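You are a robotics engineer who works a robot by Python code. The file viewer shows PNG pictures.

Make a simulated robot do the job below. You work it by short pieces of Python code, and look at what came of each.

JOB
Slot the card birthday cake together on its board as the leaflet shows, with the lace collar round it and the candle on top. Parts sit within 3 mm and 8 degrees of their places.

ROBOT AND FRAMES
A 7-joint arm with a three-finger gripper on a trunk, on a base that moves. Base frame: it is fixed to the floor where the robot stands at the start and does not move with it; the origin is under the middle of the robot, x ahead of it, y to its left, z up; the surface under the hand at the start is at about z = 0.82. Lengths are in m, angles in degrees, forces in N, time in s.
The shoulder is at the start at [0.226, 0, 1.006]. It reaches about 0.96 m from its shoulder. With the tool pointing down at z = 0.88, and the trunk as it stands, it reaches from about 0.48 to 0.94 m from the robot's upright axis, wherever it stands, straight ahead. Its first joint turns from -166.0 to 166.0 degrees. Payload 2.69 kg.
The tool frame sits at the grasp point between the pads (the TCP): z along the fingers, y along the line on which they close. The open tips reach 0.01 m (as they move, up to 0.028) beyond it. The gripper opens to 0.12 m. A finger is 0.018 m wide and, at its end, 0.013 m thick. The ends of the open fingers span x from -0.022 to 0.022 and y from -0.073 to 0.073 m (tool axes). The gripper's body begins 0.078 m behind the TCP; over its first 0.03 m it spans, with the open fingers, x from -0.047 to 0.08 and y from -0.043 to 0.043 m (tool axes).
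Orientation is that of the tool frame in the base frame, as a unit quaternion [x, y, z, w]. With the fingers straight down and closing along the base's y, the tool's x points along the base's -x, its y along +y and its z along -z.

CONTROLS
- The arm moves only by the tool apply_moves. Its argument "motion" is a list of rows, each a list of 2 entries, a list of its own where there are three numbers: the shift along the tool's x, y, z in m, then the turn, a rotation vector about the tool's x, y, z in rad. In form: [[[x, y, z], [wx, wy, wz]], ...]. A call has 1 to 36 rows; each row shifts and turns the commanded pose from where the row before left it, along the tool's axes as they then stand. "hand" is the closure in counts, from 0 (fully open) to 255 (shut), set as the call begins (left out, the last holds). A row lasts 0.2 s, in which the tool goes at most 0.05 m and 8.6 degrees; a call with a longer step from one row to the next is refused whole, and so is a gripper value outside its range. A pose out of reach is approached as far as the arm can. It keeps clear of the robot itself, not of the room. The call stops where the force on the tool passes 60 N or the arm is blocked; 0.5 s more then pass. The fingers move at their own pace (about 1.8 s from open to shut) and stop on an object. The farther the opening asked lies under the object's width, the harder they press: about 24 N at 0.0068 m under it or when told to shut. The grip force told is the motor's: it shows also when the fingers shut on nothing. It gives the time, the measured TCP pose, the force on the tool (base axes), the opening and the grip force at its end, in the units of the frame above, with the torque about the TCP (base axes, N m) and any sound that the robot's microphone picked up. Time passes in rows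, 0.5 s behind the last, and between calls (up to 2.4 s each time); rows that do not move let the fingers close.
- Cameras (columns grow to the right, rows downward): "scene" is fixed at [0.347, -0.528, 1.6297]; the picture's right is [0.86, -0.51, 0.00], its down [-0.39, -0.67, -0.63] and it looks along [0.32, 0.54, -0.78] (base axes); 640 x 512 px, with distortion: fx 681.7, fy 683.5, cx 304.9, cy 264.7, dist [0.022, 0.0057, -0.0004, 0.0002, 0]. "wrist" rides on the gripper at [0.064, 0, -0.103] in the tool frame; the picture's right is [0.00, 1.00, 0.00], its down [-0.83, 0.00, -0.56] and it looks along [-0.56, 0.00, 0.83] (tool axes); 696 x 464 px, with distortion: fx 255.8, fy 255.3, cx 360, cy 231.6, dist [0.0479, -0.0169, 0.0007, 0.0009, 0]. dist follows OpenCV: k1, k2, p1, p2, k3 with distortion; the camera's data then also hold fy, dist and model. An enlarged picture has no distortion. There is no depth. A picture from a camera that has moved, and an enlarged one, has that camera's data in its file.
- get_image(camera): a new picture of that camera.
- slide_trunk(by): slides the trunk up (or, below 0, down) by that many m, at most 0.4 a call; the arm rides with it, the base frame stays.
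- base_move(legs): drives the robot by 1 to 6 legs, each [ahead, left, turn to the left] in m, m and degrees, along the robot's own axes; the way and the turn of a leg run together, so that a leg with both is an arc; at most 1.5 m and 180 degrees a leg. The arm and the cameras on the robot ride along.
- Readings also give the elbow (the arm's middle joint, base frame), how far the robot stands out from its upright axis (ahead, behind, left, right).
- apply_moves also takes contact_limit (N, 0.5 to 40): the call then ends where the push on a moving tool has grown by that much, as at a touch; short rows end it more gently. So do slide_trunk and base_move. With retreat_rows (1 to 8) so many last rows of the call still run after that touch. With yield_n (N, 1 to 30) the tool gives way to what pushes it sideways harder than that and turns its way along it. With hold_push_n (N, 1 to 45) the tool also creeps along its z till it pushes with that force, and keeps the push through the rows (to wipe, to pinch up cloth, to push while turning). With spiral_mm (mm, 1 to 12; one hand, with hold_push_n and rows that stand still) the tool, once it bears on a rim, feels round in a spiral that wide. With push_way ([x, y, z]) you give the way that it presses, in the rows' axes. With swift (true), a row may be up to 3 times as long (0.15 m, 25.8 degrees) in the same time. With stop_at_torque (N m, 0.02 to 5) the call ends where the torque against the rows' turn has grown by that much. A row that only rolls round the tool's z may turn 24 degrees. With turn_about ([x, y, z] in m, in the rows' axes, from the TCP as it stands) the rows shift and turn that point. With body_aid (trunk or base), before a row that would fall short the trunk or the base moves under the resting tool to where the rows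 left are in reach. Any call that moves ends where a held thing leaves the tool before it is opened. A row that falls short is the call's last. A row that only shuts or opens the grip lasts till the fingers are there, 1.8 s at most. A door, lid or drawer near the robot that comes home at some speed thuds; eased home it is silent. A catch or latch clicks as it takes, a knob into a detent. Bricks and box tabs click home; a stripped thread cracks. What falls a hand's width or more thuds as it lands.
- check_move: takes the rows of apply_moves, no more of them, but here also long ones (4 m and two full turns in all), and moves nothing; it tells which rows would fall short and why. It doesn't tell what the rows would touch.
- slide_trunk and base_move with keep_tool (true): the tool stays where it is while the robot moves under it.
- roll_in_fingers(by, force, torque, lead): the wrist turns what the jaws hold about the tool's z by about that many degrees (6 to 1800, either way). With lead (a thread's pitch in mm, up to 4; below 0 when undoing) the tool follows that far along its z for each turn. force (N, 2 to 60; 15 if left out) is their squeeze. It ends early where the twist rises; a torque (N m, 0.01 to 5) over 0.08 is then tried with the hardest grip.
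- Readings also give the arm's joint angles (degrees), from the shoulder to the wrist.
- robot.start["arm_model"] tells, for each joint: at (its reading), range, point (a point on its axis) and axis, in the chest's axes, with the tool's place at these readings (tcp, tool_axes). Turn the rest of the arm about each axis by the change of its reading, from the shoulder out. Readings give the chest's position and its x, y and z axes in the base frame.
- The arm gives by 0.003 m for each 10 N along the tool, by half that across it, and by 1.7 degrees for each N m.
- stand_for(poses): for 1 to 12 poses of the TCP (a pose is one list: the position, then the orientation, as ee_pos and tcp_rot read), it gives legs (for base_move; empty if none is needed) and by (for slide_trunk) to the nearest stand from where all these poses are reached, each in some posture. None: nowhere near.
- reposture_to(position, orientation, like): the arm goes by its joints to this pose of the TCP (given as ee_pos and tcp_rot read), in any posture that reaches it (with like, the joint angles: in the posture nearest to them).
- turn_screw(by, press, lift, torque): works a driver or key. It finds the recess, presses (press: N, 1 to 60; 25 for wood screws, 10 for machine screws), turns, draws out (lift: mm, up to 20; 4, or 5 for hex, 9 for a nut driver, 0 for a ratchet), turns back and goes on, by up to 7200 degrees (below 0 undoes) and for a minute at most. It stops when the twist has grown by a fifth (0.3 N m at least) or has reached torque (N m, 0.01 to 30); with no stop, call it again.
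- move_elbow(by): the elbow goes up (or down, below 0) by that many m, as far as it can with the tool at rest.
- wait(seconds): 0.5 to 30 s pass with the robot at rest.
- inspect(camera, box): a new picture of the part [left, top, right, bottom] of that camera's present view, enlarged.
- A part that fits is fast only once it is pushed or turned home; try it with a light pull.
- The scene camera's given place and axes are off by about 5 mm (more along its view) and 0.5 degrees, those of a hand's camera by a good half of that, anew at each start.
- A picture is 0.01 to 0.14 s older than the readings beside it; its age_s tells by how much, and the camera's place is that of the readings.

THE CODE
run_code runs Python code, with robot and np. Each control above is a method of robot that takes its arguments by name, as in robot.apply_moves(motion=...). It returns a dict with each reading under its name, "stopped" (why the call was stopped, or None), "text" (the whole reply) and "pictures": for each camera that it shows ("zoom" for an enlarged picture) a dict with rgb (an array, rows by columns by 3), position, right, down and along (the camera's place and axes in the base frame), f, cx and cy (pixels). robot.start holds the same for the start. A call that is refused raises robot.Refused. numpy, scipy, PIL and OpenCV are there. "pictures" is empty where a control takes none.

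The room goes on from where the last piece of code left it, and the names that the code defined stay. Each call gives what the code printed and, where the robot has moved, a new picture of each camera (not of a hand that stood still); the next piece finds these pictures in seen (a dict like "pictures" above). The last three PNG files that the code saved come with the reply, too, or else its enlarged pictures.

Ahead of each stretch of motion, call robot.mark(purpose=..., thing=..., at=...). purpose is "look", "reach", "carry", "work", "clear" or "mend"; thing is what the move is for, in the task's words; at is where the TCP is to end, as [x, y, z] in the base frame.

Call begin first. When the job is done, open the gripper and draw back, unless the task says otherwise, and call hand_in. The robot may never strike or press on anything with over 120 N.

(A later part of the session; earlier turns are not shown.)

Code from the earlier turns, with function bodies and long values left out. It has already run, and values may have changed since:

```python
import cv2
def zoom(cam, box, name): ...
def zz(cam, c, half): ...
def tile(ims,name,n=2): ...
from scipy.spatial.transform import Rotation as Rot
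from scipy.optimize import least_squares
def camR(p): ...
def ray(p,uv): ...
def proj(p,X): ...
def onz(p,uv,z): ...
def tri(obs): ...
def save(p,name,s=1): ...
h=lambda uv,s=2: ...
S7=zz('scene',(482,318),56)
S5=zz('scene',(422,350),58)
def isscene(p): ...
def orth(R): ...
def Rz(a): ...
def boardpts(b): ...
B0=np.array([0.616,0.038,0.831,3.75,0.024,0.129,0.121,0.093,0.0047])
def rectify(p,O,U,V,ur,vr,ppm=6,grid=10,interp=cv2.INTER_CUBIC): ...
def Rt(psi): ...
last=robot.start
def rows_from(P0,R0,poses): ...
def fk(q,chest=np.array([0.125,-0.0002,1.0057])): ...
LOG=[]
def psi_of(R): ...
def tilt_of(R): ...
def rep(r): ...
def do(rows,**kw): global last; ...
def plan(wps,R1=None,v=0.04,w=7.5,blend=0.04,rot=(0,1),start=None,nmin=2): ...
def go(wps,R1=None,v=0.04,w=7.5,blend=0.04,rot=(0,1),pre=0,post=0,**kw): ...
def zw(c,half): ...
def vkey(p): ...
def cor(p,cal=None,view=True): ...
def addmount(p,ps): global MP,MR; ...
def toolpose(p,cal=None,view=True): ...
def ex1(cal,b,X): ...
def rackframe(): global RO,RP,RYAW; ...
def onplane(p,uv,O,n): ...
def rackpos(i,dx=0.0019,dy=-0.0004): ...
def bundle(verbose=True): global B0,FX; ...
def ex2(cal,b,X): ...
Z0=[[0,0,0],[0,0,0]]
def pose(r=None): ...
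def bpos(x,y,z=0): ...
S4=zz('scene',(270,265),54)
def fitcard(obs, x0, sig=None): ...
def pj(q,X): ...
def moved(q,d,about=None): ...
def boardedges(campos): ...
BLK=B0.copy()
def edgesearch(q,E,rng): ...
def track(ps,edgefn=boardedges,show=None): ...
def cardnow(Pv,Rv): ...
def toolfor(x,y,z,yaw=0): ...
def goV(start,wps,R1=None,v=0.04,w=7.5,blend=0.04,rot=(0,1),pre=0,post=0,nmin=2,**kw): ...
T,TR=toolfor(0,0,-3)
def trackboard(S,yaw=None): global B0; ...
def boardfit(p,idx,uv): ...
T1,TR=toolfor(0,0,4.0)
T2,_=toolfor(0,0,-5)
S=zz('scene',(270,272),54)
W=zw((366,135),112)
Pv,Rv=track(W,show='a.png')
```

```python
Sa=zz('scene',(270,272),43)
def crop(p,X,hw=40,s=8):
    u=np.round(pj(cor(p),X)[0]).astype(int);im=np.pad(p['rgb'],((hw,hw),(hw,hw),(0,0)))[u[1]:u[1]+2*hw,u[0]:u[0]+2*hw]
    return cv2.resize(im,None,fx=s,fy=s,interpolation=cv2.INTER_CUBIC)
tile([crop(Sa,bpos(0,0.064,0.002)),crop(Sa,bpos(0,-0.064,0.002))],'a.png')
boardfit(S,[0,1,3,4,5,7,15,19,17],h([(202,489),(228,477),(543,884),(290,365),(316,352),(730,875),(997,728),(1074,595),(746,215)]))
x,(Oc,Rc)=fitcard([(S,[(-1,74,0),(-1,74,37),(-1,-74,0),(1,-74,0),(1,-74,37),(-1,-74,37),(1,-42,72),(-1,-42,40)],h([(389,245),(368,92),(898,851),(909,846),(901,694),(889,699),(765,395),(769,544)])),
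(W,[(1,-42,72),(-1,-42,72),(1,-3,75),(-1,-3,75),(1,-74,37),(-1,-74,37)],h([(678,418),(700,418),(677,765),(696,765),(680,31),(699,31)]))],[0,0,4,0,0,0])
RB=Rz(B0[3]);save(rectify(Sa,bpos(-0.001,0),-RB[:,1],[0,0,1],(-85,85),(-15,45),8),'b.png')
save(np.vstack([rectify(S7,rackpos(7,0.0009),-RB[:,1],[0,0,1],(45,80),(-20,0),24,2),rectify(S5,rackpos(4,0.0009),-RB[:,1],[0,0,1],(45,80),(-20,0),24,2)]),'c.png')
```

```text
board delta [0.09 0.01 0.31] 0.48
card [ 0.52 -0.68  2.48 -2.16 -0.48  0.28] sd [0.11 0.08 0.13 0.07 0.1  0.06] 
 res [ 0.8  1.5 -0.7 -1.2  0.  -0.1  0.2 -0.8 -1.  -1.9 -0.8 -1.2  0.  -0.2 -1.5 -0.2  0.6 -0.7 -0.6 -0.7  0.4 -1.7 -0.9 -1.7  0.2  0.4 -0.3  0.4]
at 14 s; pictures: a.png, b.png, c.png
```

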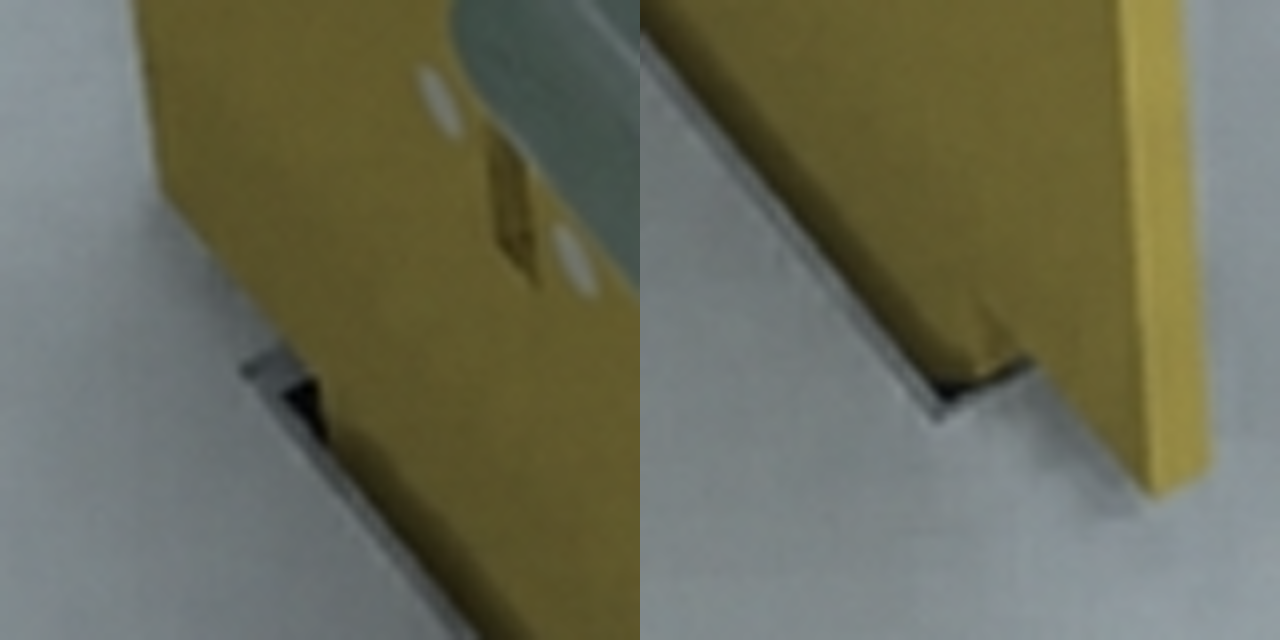

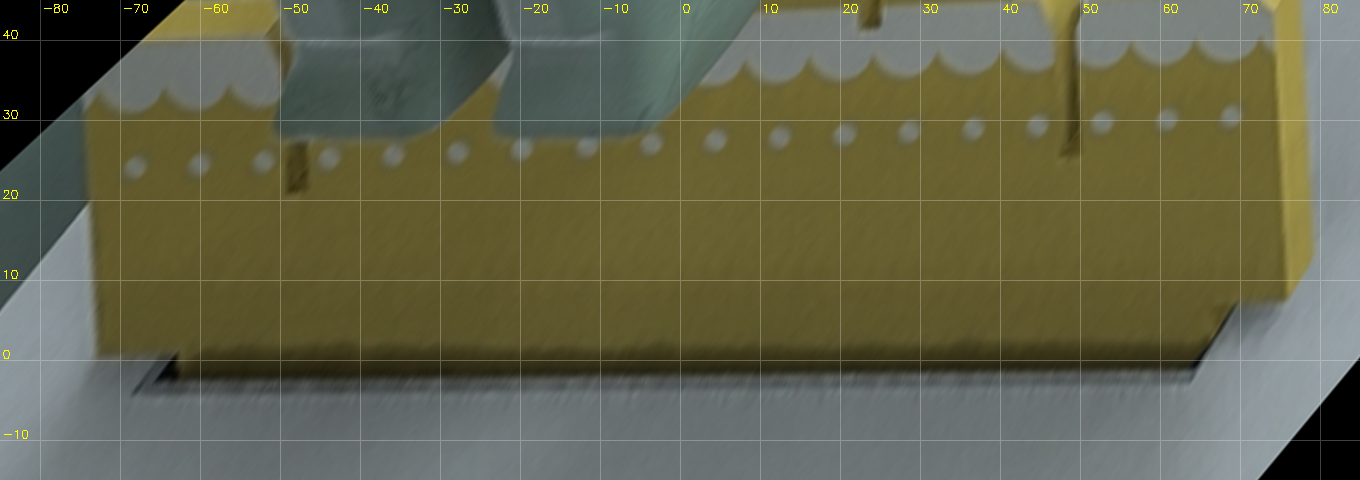

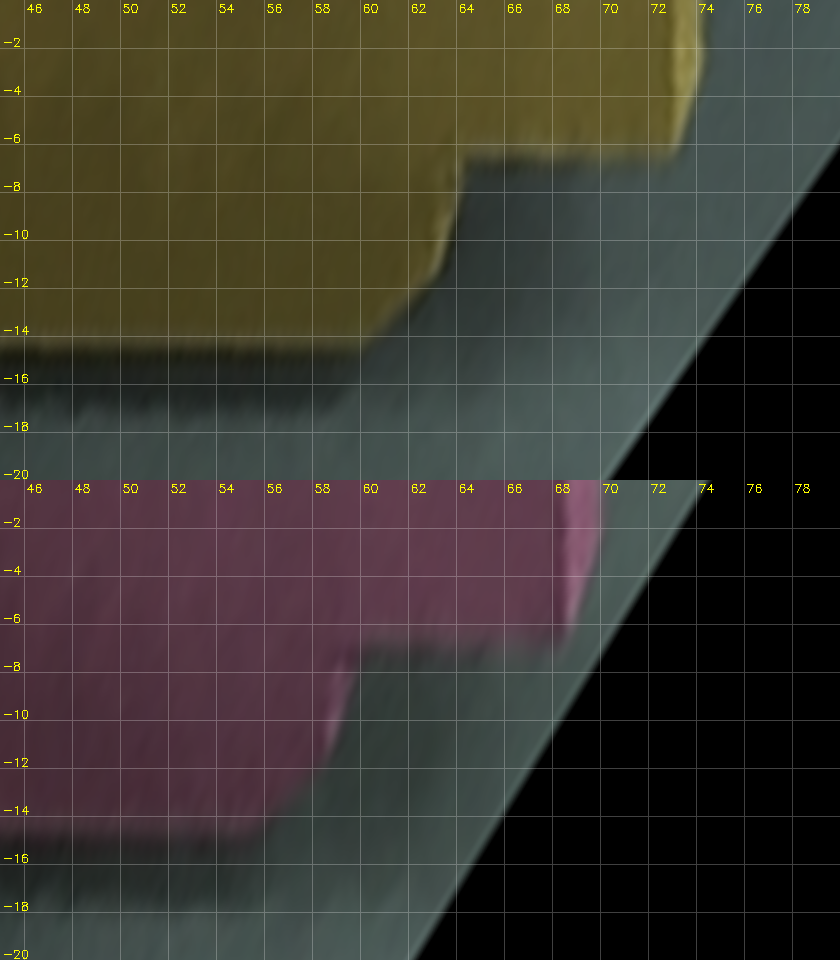

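```python
B0[3]+=0.31
HC=(Rv.T@(Oc-Pv),Rv.T@Rc)
def cmdpose(Pv,Rv):
    Fz=np.array(last.get('mean force',last['contact_force']),float);Fz=np.where(np.abs(Fz)>1,Fz,0)
    return Pv-Fz*[0.00015,0.00015,0.0003],Rv
Pc,Rcmd=cmdpose(Pv,Rv)
A=Pv+Rz(B0[3])@[-0.0002,0.0009,0]
T,TR=toolfor(0,0.1,0)
rv=Rot.from_matrix(Rv.T@TR).as_rotvec()
ps=[(A,Rv)]+[(A+(T-A)*t,Rv@Rot.from_rotvec(rv*t).as_matrix()) for t in (0.1,0.4,0.7,1)]+[(T-[0,0,0.0015*k],TR) for k in (1,2)]
robot.mark(purpose='work',thing='yellow slot-up card',at=T.tolist())
r=do(rows_from(Pc,Rcmd,ps),contact_limit=18)
S=zz('scene',(270,272),54); save(S,'c.png',2);trackboard(S)
W=zw((366,135),112);Pv,Rv=track(W,show='a.png');cardnow(Pv,Rv)
```

```text
P [0.6106 0.0327 0.9129] psi 273.19 tilt [-0.14  2.63] F [0.1, 2.8, 6.2] M [0.25, -0.01, 0.04] gap 0.002 gf 20.2 stop None
   > joints allow a turn about the tool's z of: [140.0, -100.0]
board n 146 shift from start [-0.16 -1.07] yaw 0.31
track n 157 med 0.12 d [-0.61 -0.99  0.89  0.06 -0.    0.09] P [0.6107 0.0319 0.9125] psi 273.31 tilt [-0.09  2.64]
card in board frame [-0.59  0.09 -0.73] yaw -0.21 lean [ 0.02 -0.33]
at 16 s; pictures: scene, wrist, c.png, a.png
```

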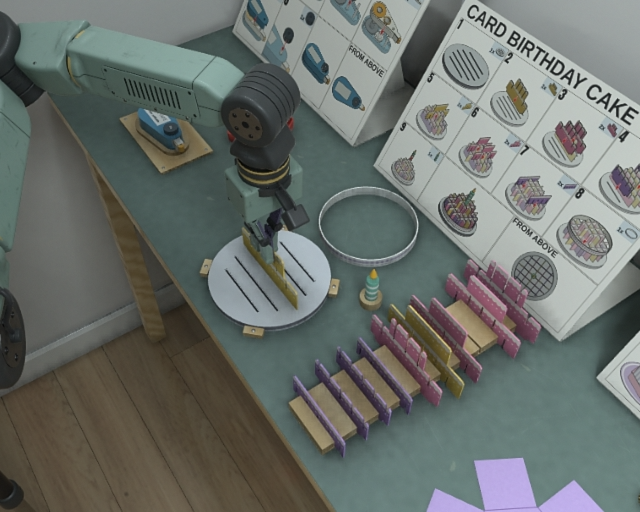

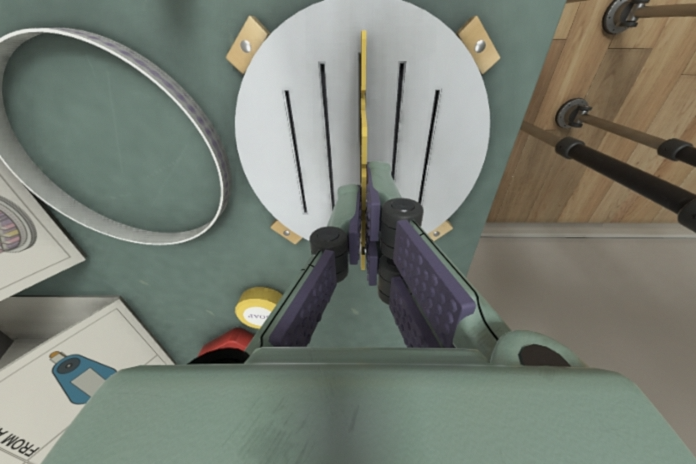

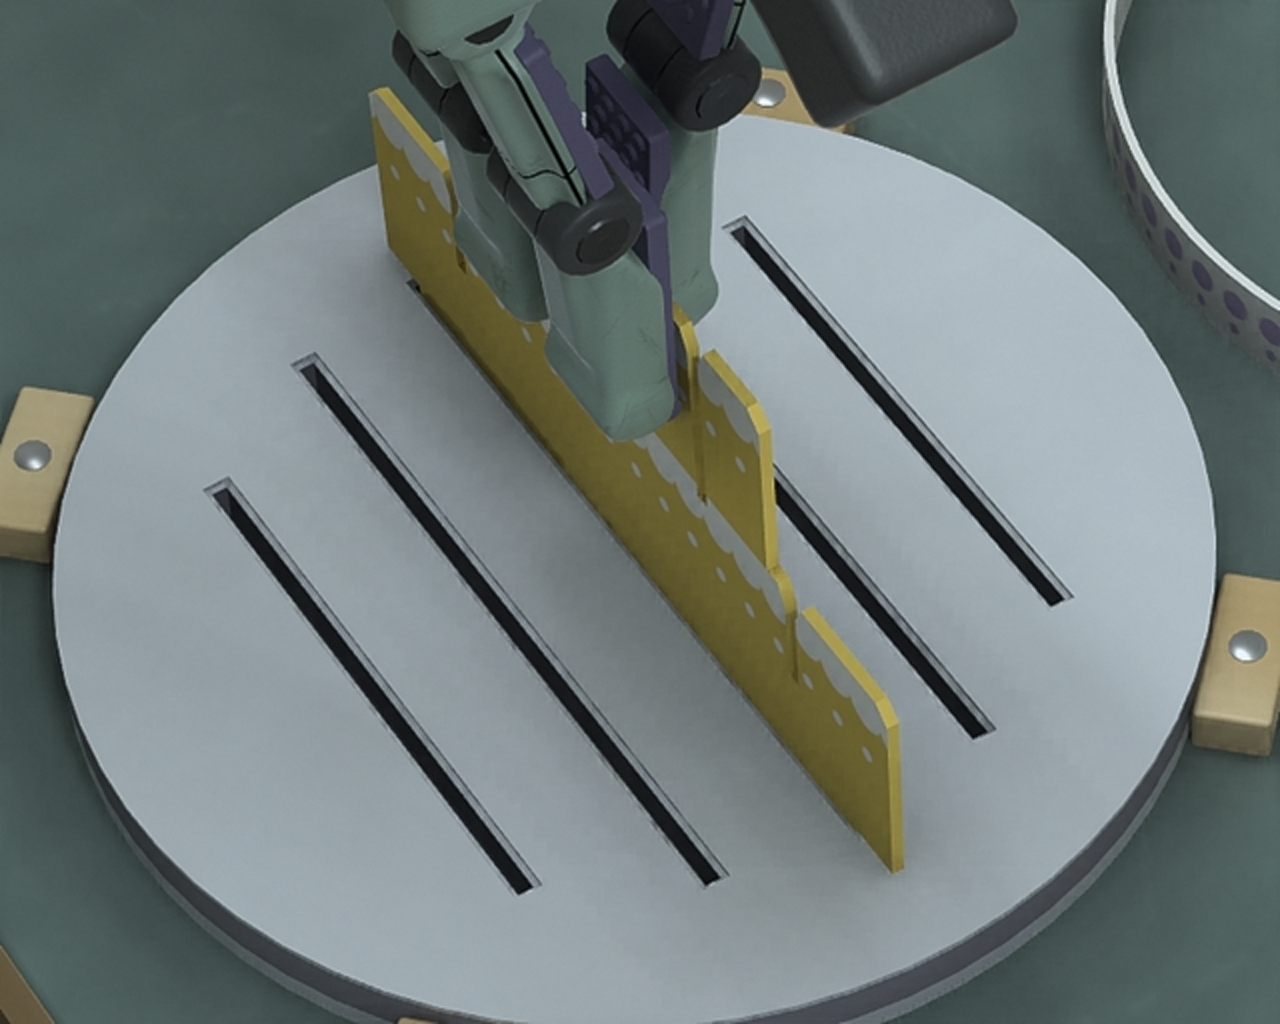

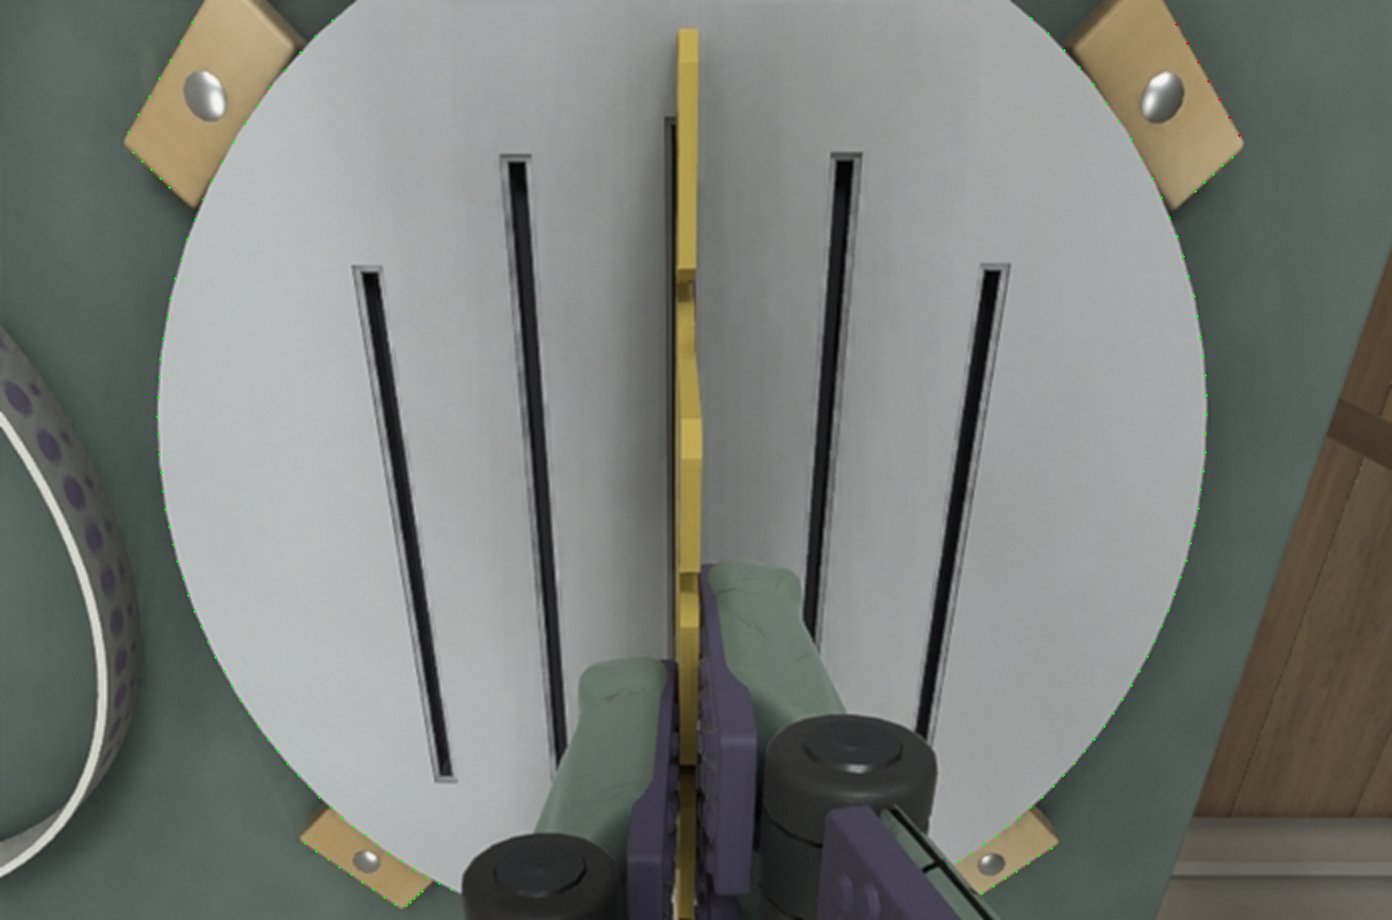

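```python
x,(Oc,Rc)=fitcard([(S,[(-1,74,0),(-1,74,37),(-1,-74,0),(1,-74,0),(1,-74,37),(-1,-74,37),(1,-42,72),(-1,-42,40)],h([(387,245),(369,97),(893,873),(904,868),(901,723),(889,728),(772,427),(769,571)])),
(W,[(1,-42,72),(-1,-42,72),(1,-3,75),(-1,-3,75),(1,-74,37),(-1,-74,37)],h([(680,419),(702,419),(678,765),(697,765),(678,29),(697,29)]))],[0,0,0,0,0,0])
r=do([[[0,0,0.002],[0,0,0]],Z0,[[-0.0002,0,-0.0025],[0,0,0]],[[-0.0002,0,-0.0025],[0,0,0]],Z0,Z0])
S_=zz('scene',(270,272),54); save(S_,'c.png',2);trackboard(S_)
W=zw((366,135),112);Pv,Rv=track(W);cardnow(Pv,Rv)
```

```text
card [ 0.03 -0.34 -0.37 -0.   -0.57 -0.21] sd [0.11 0.09 0.13 0.07 0.1  0.06] 
 res [ 0.4  1.2 -0.5 -1.2  0.2  0.2  0.3 -0.4 -0.9 -1.  -0.7 -0.4 -0.7  0.  -0.8 -0.8  0.2 -0.5 -0.9 -0.5  0.5 -0.9 -0.7 -0.9  0.2  0.1 -0.2  0.1]
P [0.6105 0.0323 0.9131] psi 273.07 tilt [-0.18  2.56] F [0.4, 0.8, -0.3] M [0.07, -0.01, 0.04] gap 0.002 gf 20.6 stop None
   > mean force: [0.08, 1.04, -0.66]
   > joints allow a turn about the tool's z of: [140.0, -90.0]
board n 147 shift from start [-0.16 -1.06] yaw 0.31
track n 157 med 0.11 d [-1.08 -0.28 -0.43  0.03 -0.09  0.09] P [0.6109 0.032  0.9131] psi 273.26 tilt [-0.14  2.52]
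card in board frame [-0.51  0.07 -0.04] yaw -0.25 lean [ 0.08 -0.21]
at 17 s; pictures: scene, wrist, c.png
```

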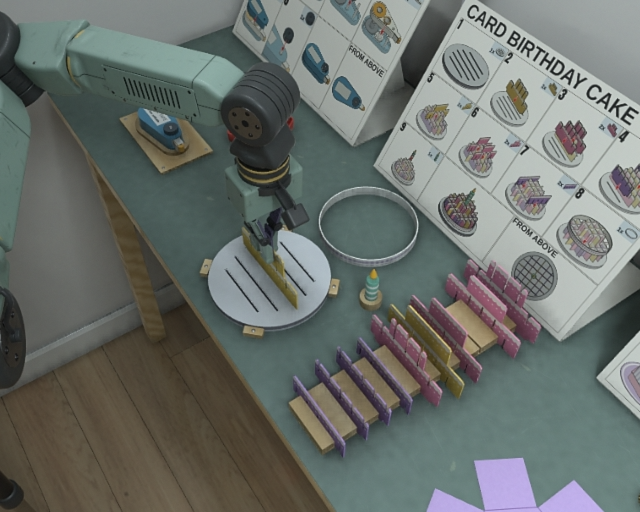

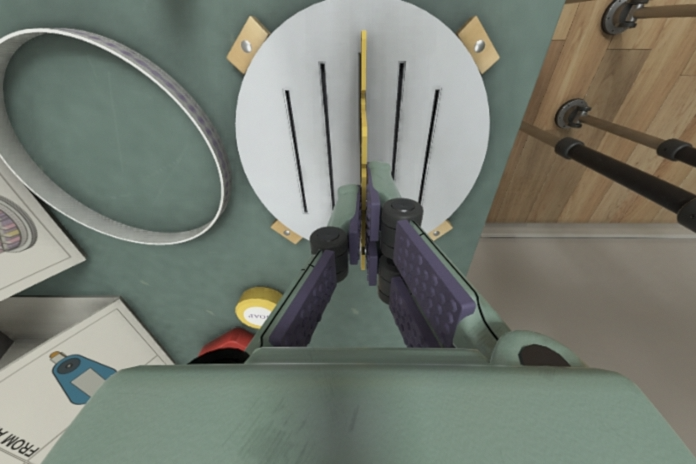

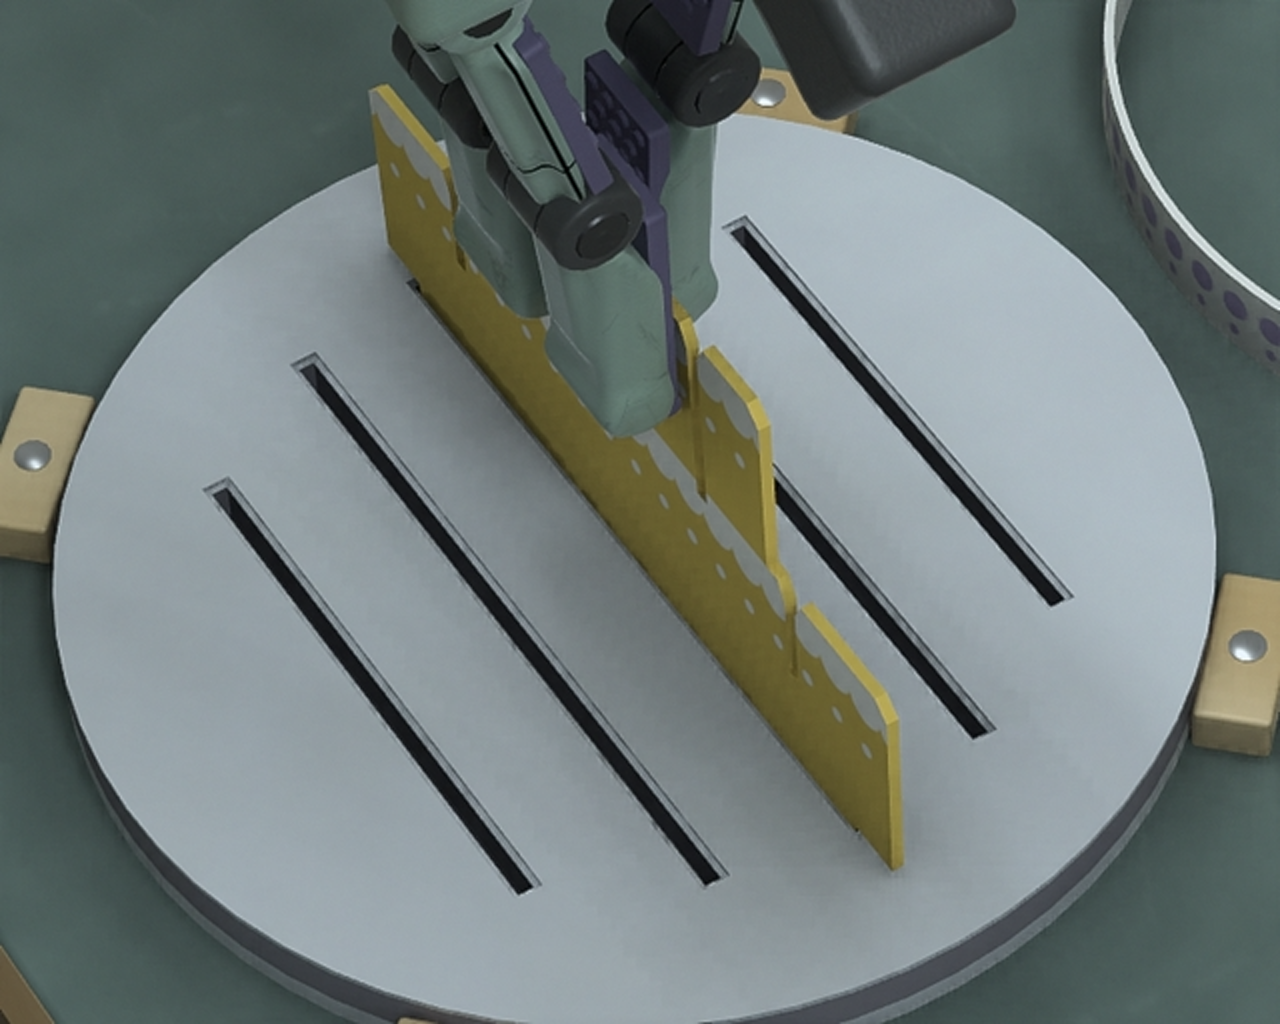

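```python
r=do([[[-0.0001,0,-0.0015],[0,0,0]],Z0,Z0])
S_=zz('scene',(270,272),54); save(S_,'c.png',2);trackboard(S_)
W=zw((366,135),112);Pv,Rv=track(W);cardnow(Pv,Rv)
```

```text
P [0.612  0.0329 0.9158] psi 273.21 tilt [-0.2   2.45] F [0.2, -0.4, -0.3] M [0.04, 0.06, 0.05] gap 0.002 gf 20.3 stop None
   > mean force: [-0.14, 1.19, -0.19]
   > joints allow a turn about the tool's z of: [140.0, -90.0]
board n 147 shift from start [-0.16 -1.07] yaw 0.31
track n 158 med 0.12 d [ 0.73 -0.14  0.71  0.05 -0.03  0.12] P [0.6117 0.0321 0.9153] psi 273.27 tilt [-0.18  2.52]
card in board frame [0.29 0.05 2.09] yaw -0.24 lean [ 0.11 -0.22]
at 18 s; pictures: scene, wrist, c.png
```

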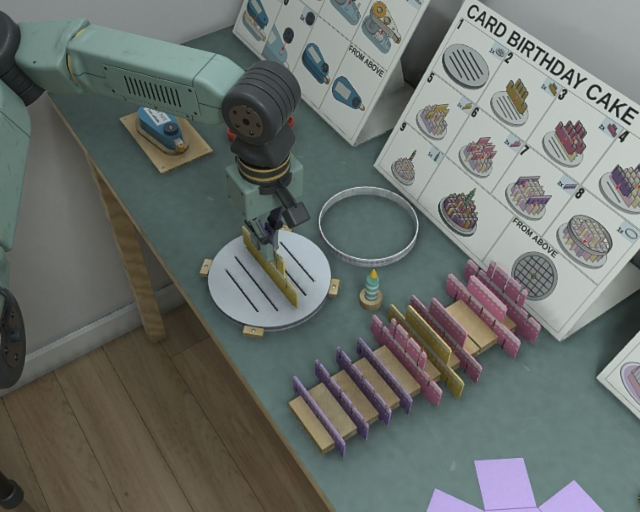

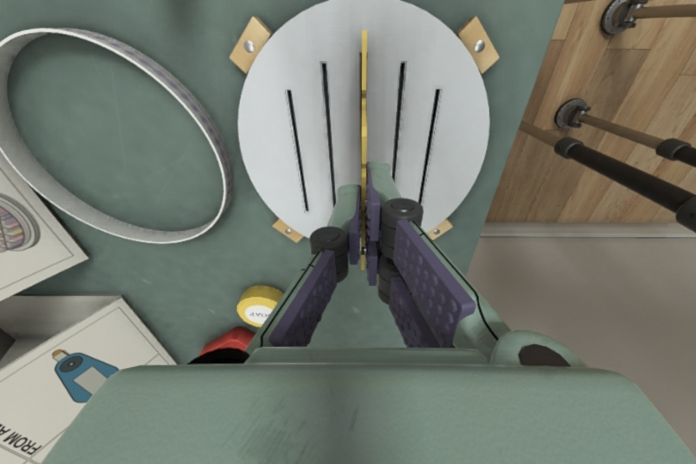

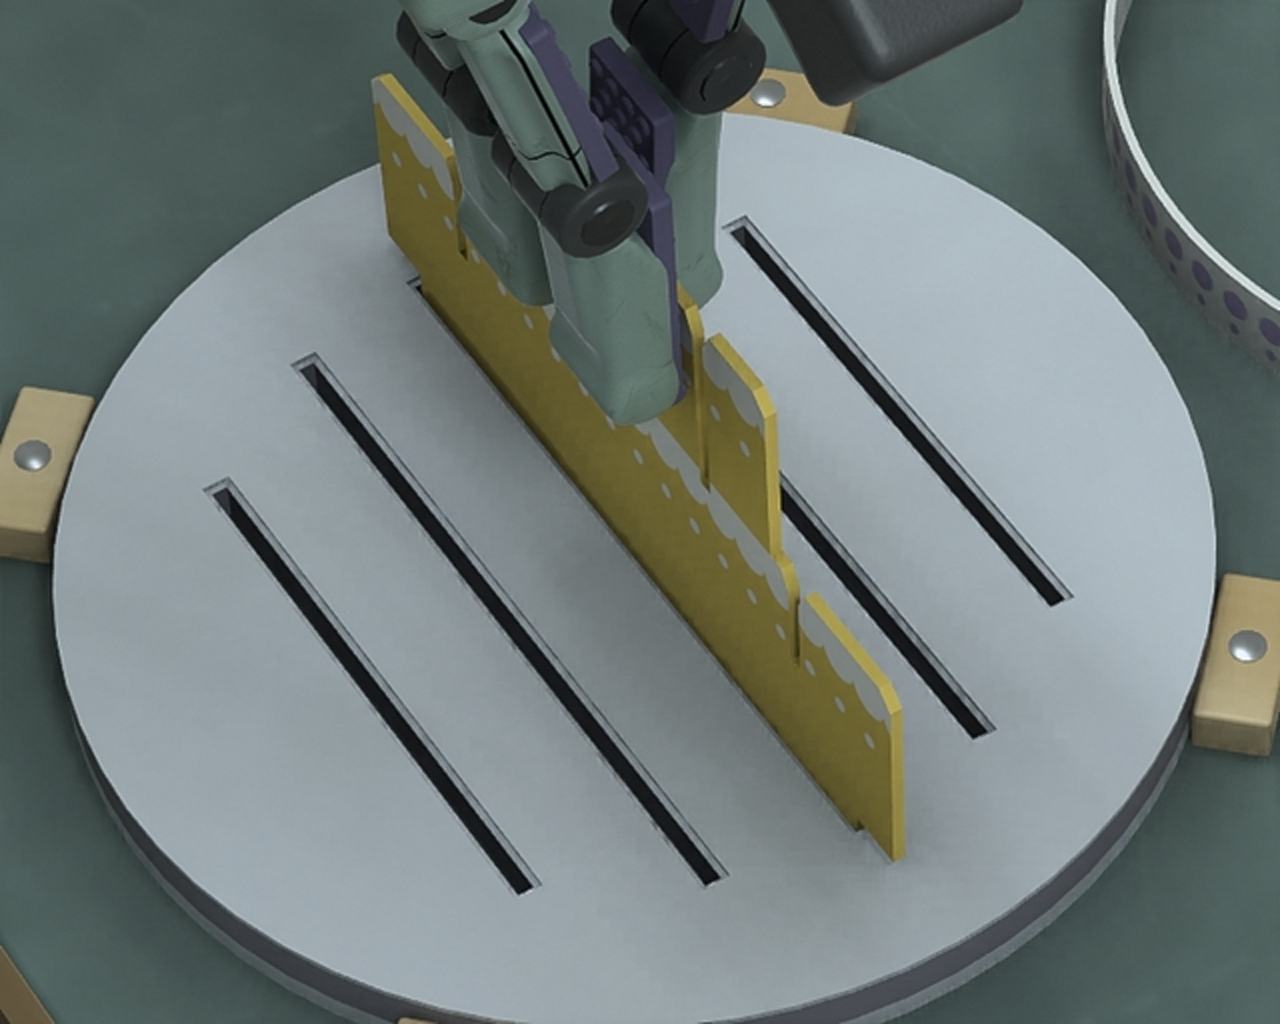

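```python
x,(Oc,Rc)=fitcard([(S_,[(-1,74,0),(-1,74,37),(-1,-74,0),(1,-74,0),(1,-74,37),(-1,-74,37),(1,-42,72),(-1,-42,40)],h([(387,235),(372,84),(894,861),(905,856),(903,709),(891,714),(776,412),(772,557)])),
(W,[(1,-42,72),(-1,-42,72),(1,-3,75),(-1,-3,75),(1,-74,37),(-1,-74,37)],h([(679,419),(701,419),(678,765),(697,765),(680,29),(699,29)]))],[0,0,0,0,0,0])
HC=(Rv.T@(Oc-Pv),Rv.T@Rc);print(HC[0]*1000)
def look(c=(366,135),half=112,show=None):
    global W,Pv,Rv
    W=zw(c,half);Pv,Rv=track(W,show=show);return cardnow(Pv,Rv)
T,TR=toolfor(0,0,11);T2,_=toolfor(0,0,6.0)
robot.mark(purpose='work',thing='yellow slot-up card',at=toolfor(0,0,0)[0].tolist())
r=goV(cmdpose(Pv,Rv),[T],TR,v=0.006)
look()
r=goV(cmdpose(Pv,Rv),[T2],TR,v=0.004,contact_limit=4)
look()
```

```text
card [ 0.27 -0.37  2.3  -0.15  0.04 -0.22] sd [0.11 0.09 0.13 0.07 0.1  0.06] 
 res [ 0.6  0.9 -0.9 -1.1  0.3  0.4  0.4 -0.2 -0.4 -1.  -0.2 -0.4 -0.3 -0.4 -0.9 -0.8  0.6 -0.4 -0.6 -0.4  0.3 -1.  -0.9 -1.   0.4  0.3  0.   0.3]
[ 3.6556 -0.0655 82.8189]
P [0.6112 0.0326 0.924 ] psi 273.09 tilt [-0.15  2.33] F [-0.4, -1.0, -0.2] M [0.0, 0.04, -0.03] gap 0.002 gf 20.5 stop None
   > joints allow a turn about the tool's z of: [140.0, -90.0]
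track n 163 med 0.12 d [-0.81 -0.63 -0.    0.04  0.02  0.07] P [0.6119 0.032  0.9236] psi 273.27 tilt [-0.09  2.21]
card in board frame [ 0.55 -0.87 10.61] yaw -0.23 lean [-0.03  0.46]
P [0.611  0.0338 0.9171] psi 273.19 tilt [-0.24  3.03] F [0.3, -0.3, 0.0] M [0.0, -0.03, 0.03] gap 0.002 gf 20.8 stop None
   > joints allow a turn about the tool's z of: [140.0, -90.0]
track n 157 med 0.12 d [-0.61 -1.03 -0.74 -0.01 -0.08  0.1 ] P [0.6111 0.0327 0.9173] psi 273.33 tilt [-0.26  2.92]
card in board frame [-0.4   0.85  4.3 ] yaw -0.16 lean [ 0.09 -0.26]
at 20 s; pictures: scene, wrist, 078_zoom.png, 080_zoom.png
```

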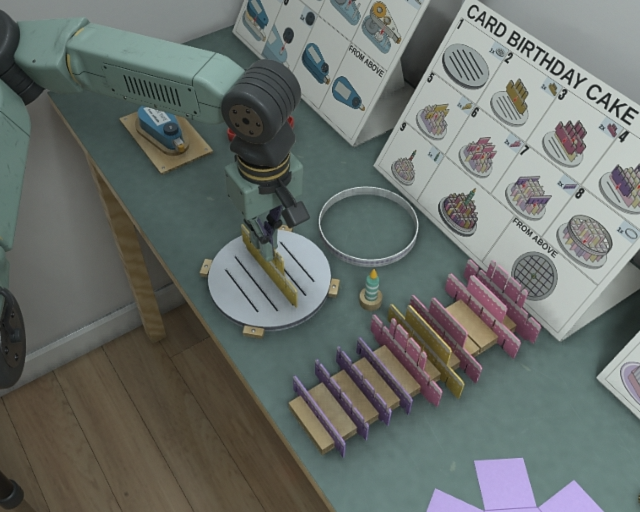

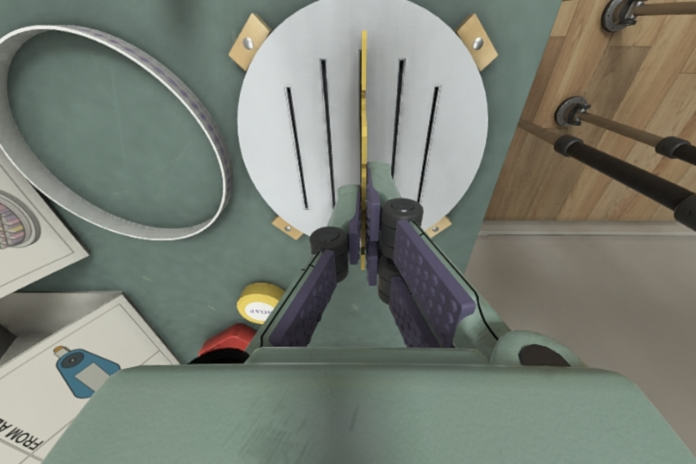

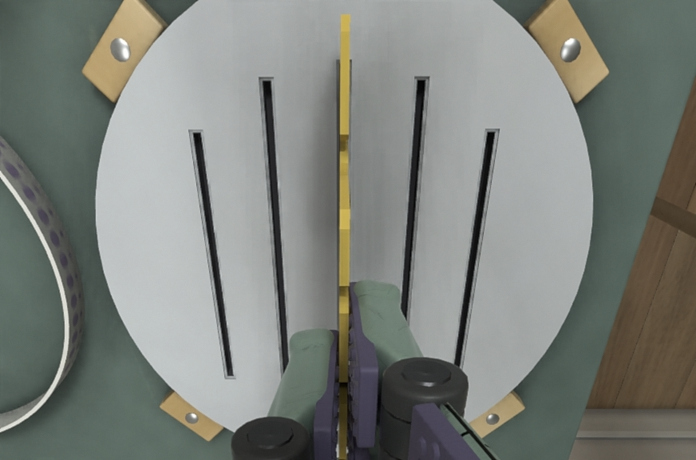

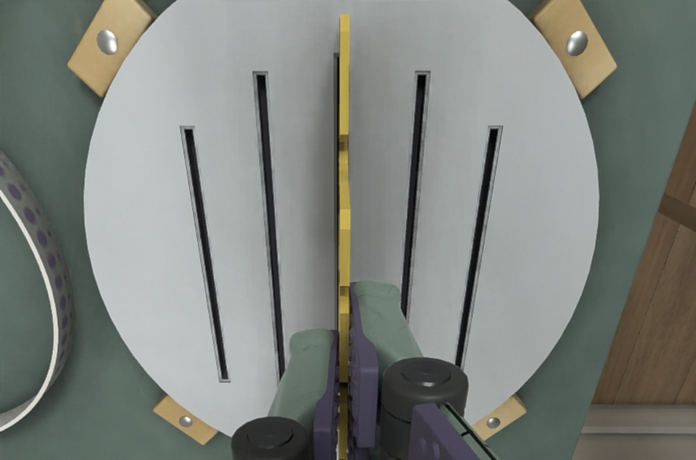

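```python
S=zz('scene',(270,272),54); save(S,'c.png',2);trackboard(S)
look()
for r in LOG[3:]:
    P,R,_=fk(r['joint angles'],np.array(r['chest position']));print(r['time_s'],r['joint angles'],r['ee_pos'],P,tilt_of(R).round(2),r['chest position'])
```

```text
board n 146 shift from start [-0.2  -1.01] yaw 0.31
track n 157 med 0.13 d [-0.64 -1.02 -0.75  0.   -0.08  0.11] P [0.6111 0.0327 0.9173] psi 273.33 tilt [-0.26  2.93]
card in board frame [-0.39  0.83  4.29] yaw -0.16 lean [ 0.09 -0.27]
9.5 [-68.6, 105.3, 73.2, 120.2, 68.3, 96.3, 32.3] [0.6148, 0.0357, 0.9265] [0.6132 0.0353 0.9272] [-0.    0.09] [0.125, -0.0002, 1.0058]
10.2 [-68.9, 105.2, 73.5, 120.9, 68.5, 95.9, 31.4] [0.6116, 0.035, 0.9227] [0.6107 0.0352 0.9235] [-0.01  0.14] [0.125, -0.0002, 1.0057]
12.1 [-68.7, 104.6, 74.2, 120.9, 69.0, 95.4, 31.5] [0.6134, 0.0339, 0.9183] [0.6123 0.034  0.9176] [-0.16 -0.3 ] [0.1249, -0.0002, 1.0057]
14.3 [-69.2, 104.7, 74.2, 121.9, 69.7, 95.1, 30.9] [0.6105, 0.035, 0.9168] [0.6102 0.0356 0.9157] [0.49 0.28] [0.1249, -0.0001, 1.0057]
16.0 [-67.6, 105.8, 75.4, 121.9, 70.2, 95.8, 29.9] [0.6106, 0.0328, 0.9136] [0.6099 0.0326 0.9123] [-0.13  2.58] [0.1248, -0.0004, 1.0058]
17.3 [-67.6, 105.9, 75.3, 121.9, 70.0, 95.9, 30.0] [0.6109, 0.0321, 0.9132] [0.6094 0.0326 0.9131] [-0.22  2.61] [0.125, -0.0002, 1.0057]
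18.0 [-67.5, 106.0, 75.1, 121.5, 69.8, 96.0, 30.1] [0.6124, 0.0334, 0.9161] [0.6109 0.0324 0.9155] [-0.18  2.47] [0.125, -0.0002, 1.0058]
18.7 [-67.6, 106.4, 74.1, 121.0, 68.9, 96.6, 30.4] [0.6111, 0.0328, 0.9243] [0.6105 0.0325 0.9236] [-0.15  2.31] [0.125, -0.0002, 1.0058]
19.6 [-67.5, 106.4, 74.9, 121.5, 69.6, 96.4, 30.0] [0.6114, 0.0341, 0.9164] [0.6099 0.0334 0.9178] [-0.23  2.99] [0.1251, -0.0002, 1.0057]
at 20 s; pictures: c.png
```

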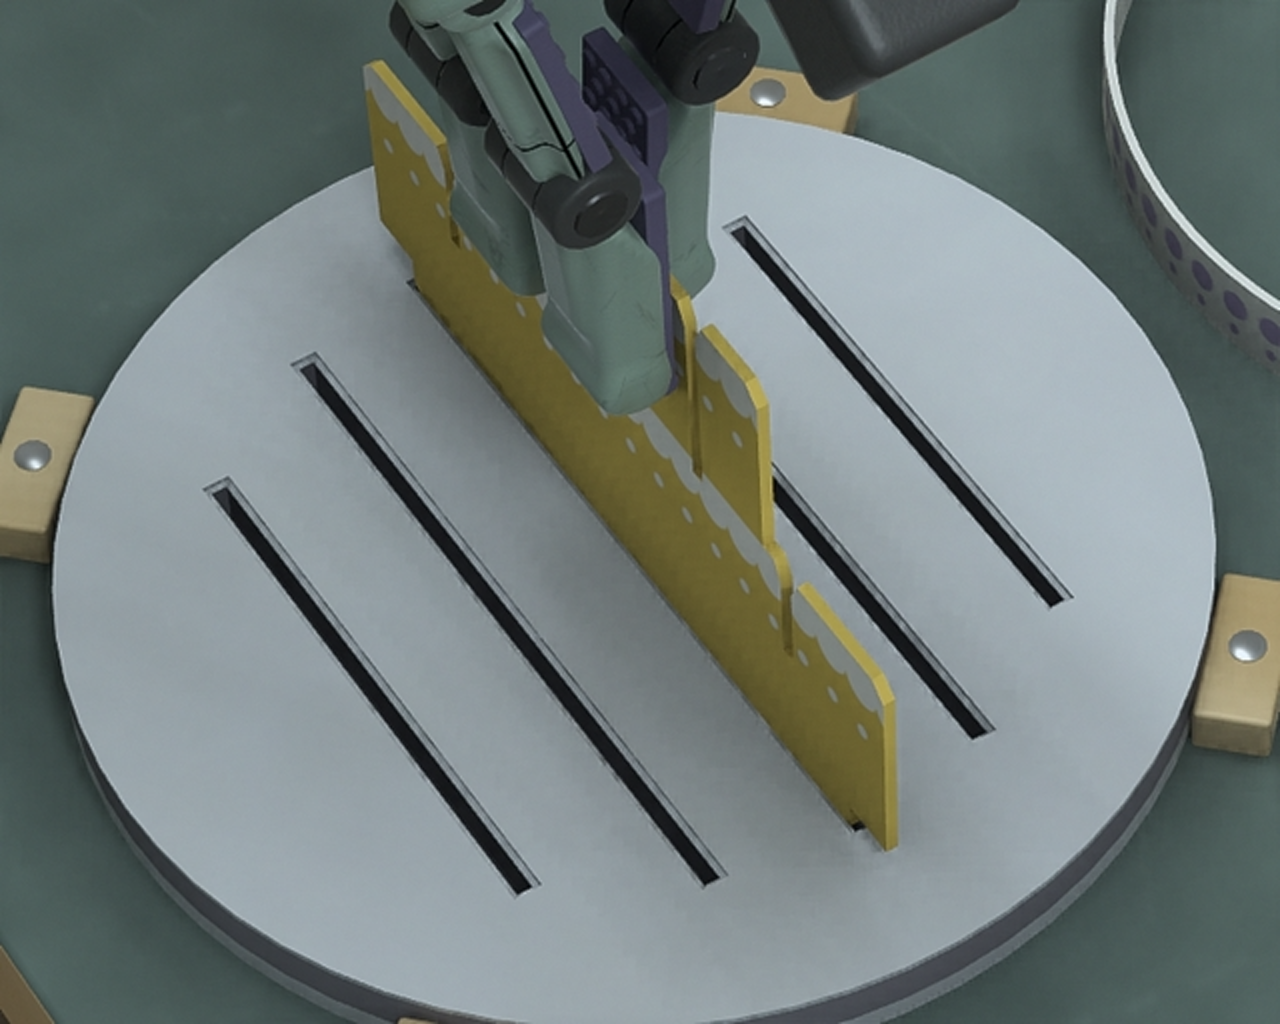

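```python
T1,TR=toolfor(0,-0.1,2.6);T2,_=toolfor(0,-0.1,-5)
ps=[(T1,TR)]+[(T1+(T2-T1)*t,TR) for t in (0.25,0.5,0.75,1,1,1)]
r=do(rows_from(Pv,Rv,ps),contact_limit=20)
S=zz('scene',(270,272),54); save(S,'c.png',2);trackboard(S)
look()
```

```text
P [0.6109 0.034  0.9127] psi 273.72 tilt [-0.21  2.65] F [-0.4, 2.9, 8.1] M [-0.16, 0.01, -0.03] gap 0.002 gf 20.5 stop None
   > mean force: [-0.17, 3.1, 7.38]
   > joints allow a turn about the tool's z of: [140.0, -100.0]
board n 146 shift from start [-0.28 -0.97] yaw 0.31
track n 156 med 0.13 d [-0.73 -0.36 -0.65 -0.05  0.02  0.09] P [0.611  0.0327 0.9124] psi 273.77 tilt [-0.14  2.68]
card in board frame [-0.25  0.48 -0.57] yaw 0.27 lean [-0.03 -0.01]
at 21 s; pictures: scene, wrist, c.png
```

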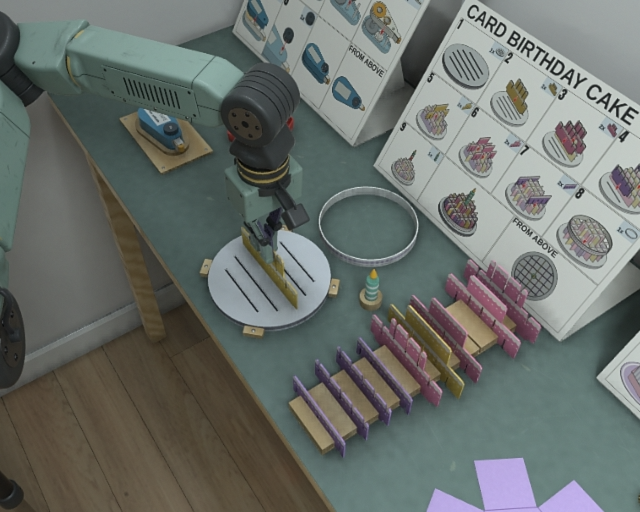

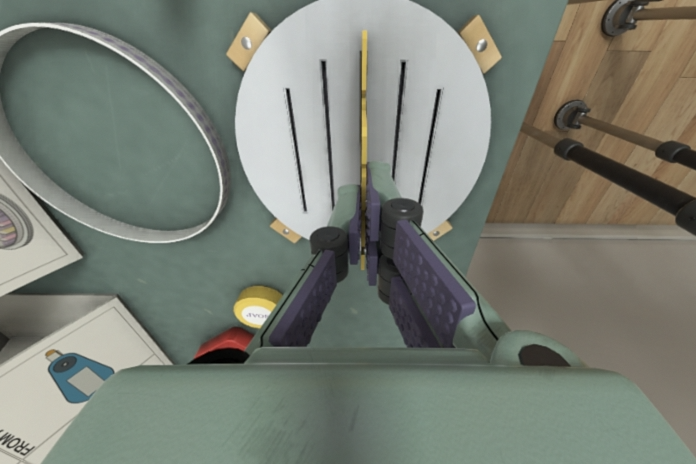

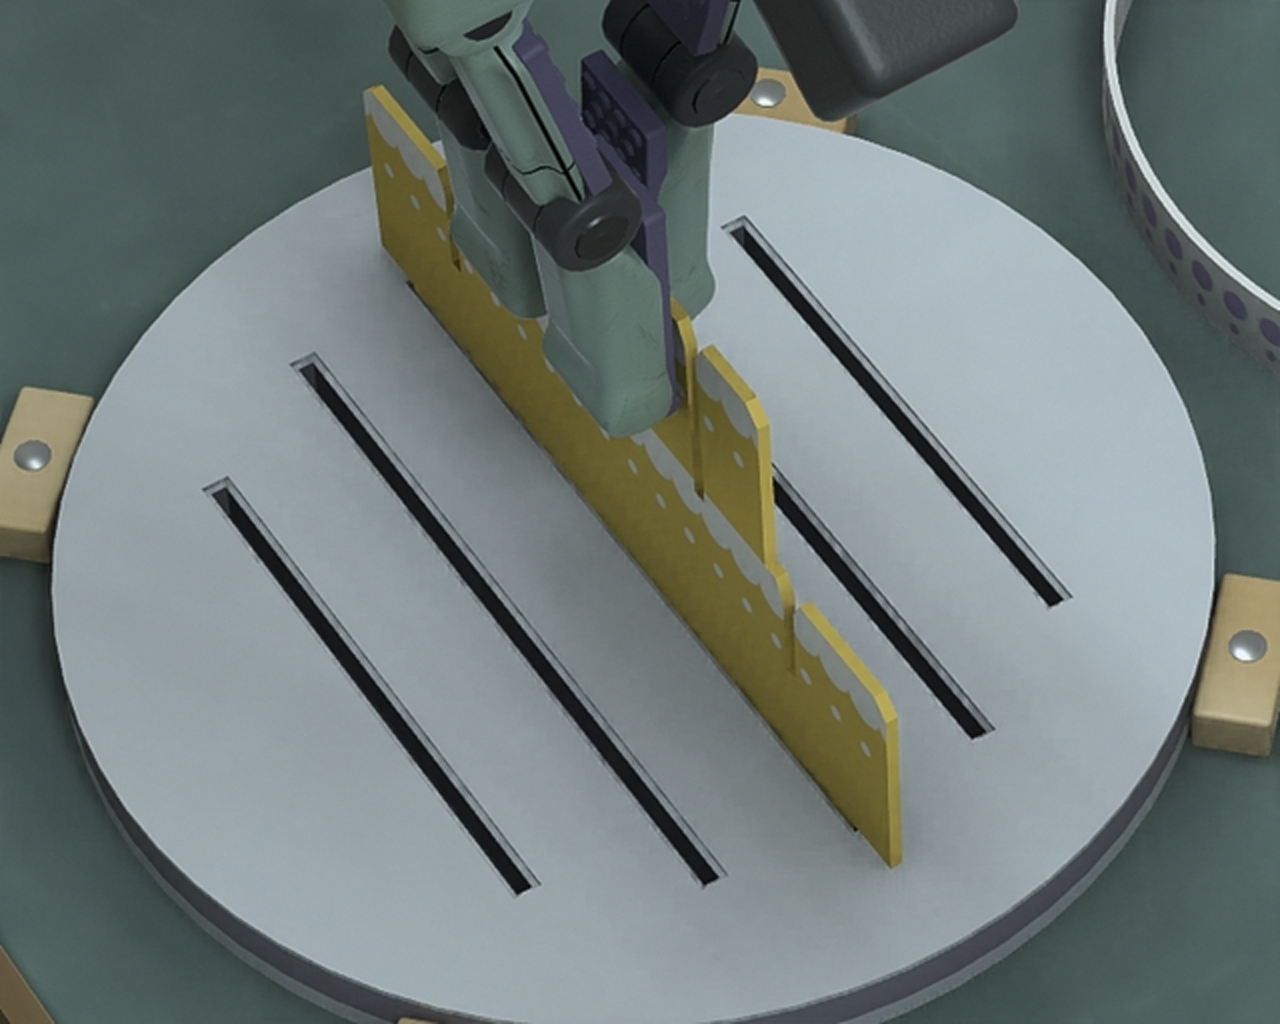

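```python
def wrow(d):
    return [(Rv.T@(Rz(B0[3])@np.array(d,float))/1000).tolist(),[0,0,0]]
r=do([wrow([0,0.2,-1.5]),wrow([0,0.2,-1.5]),Z0,Z0])
f=r['mean force'][2]
r=do([wrow([0,0,f*0.15]),wrow([0,0,f*0.15]),wrow([0,0,0.8]),Z0,Z0])
S=zz('scene',(270,272),54); save(S,'c.png',2);trackboard(S)
look()
```

```text
P [0.6115 0.0336 0.9127] psi 273.73 tilt [-0.03  2.69] F [0.4, 4.0, 12.6] M [-0.19, -0.06, -0.06] gap 0.002 gf 20.4 stop None
   > mean force: [0.4, 3.08, 12.39]
   > joints allow a turn about the tool's z of: [140.0, -100.0]
P [0.6113 0.0338 0.9131] psi 273.63 tilt [-0.16  2.71] F [-0.3, 0.5, 4.8] M [-0.13, -0.06, -0.01] gap 0.002 gf 20.4 stop None
   > mean force: [0.12, 1.15, 4.62]
   > joints allow a turn about the tool's z of: [140.0, -90.0]
board n 146 shift from start [-0.25 -0.99] yaw 0.31
track n 155 med 0.12 d [-0.08 -0.27  0.89  0.09 -0.05  0.06] P [0.6105 0.0327 0.9124] psi 273.77 tilt [-0.12  2.69]
card in board frame [-0.73  0.51 -0.57] yaw 0.27 lean [-0.05 -0.02]
at 23 s; pictures: scene, wrist, c.png
```

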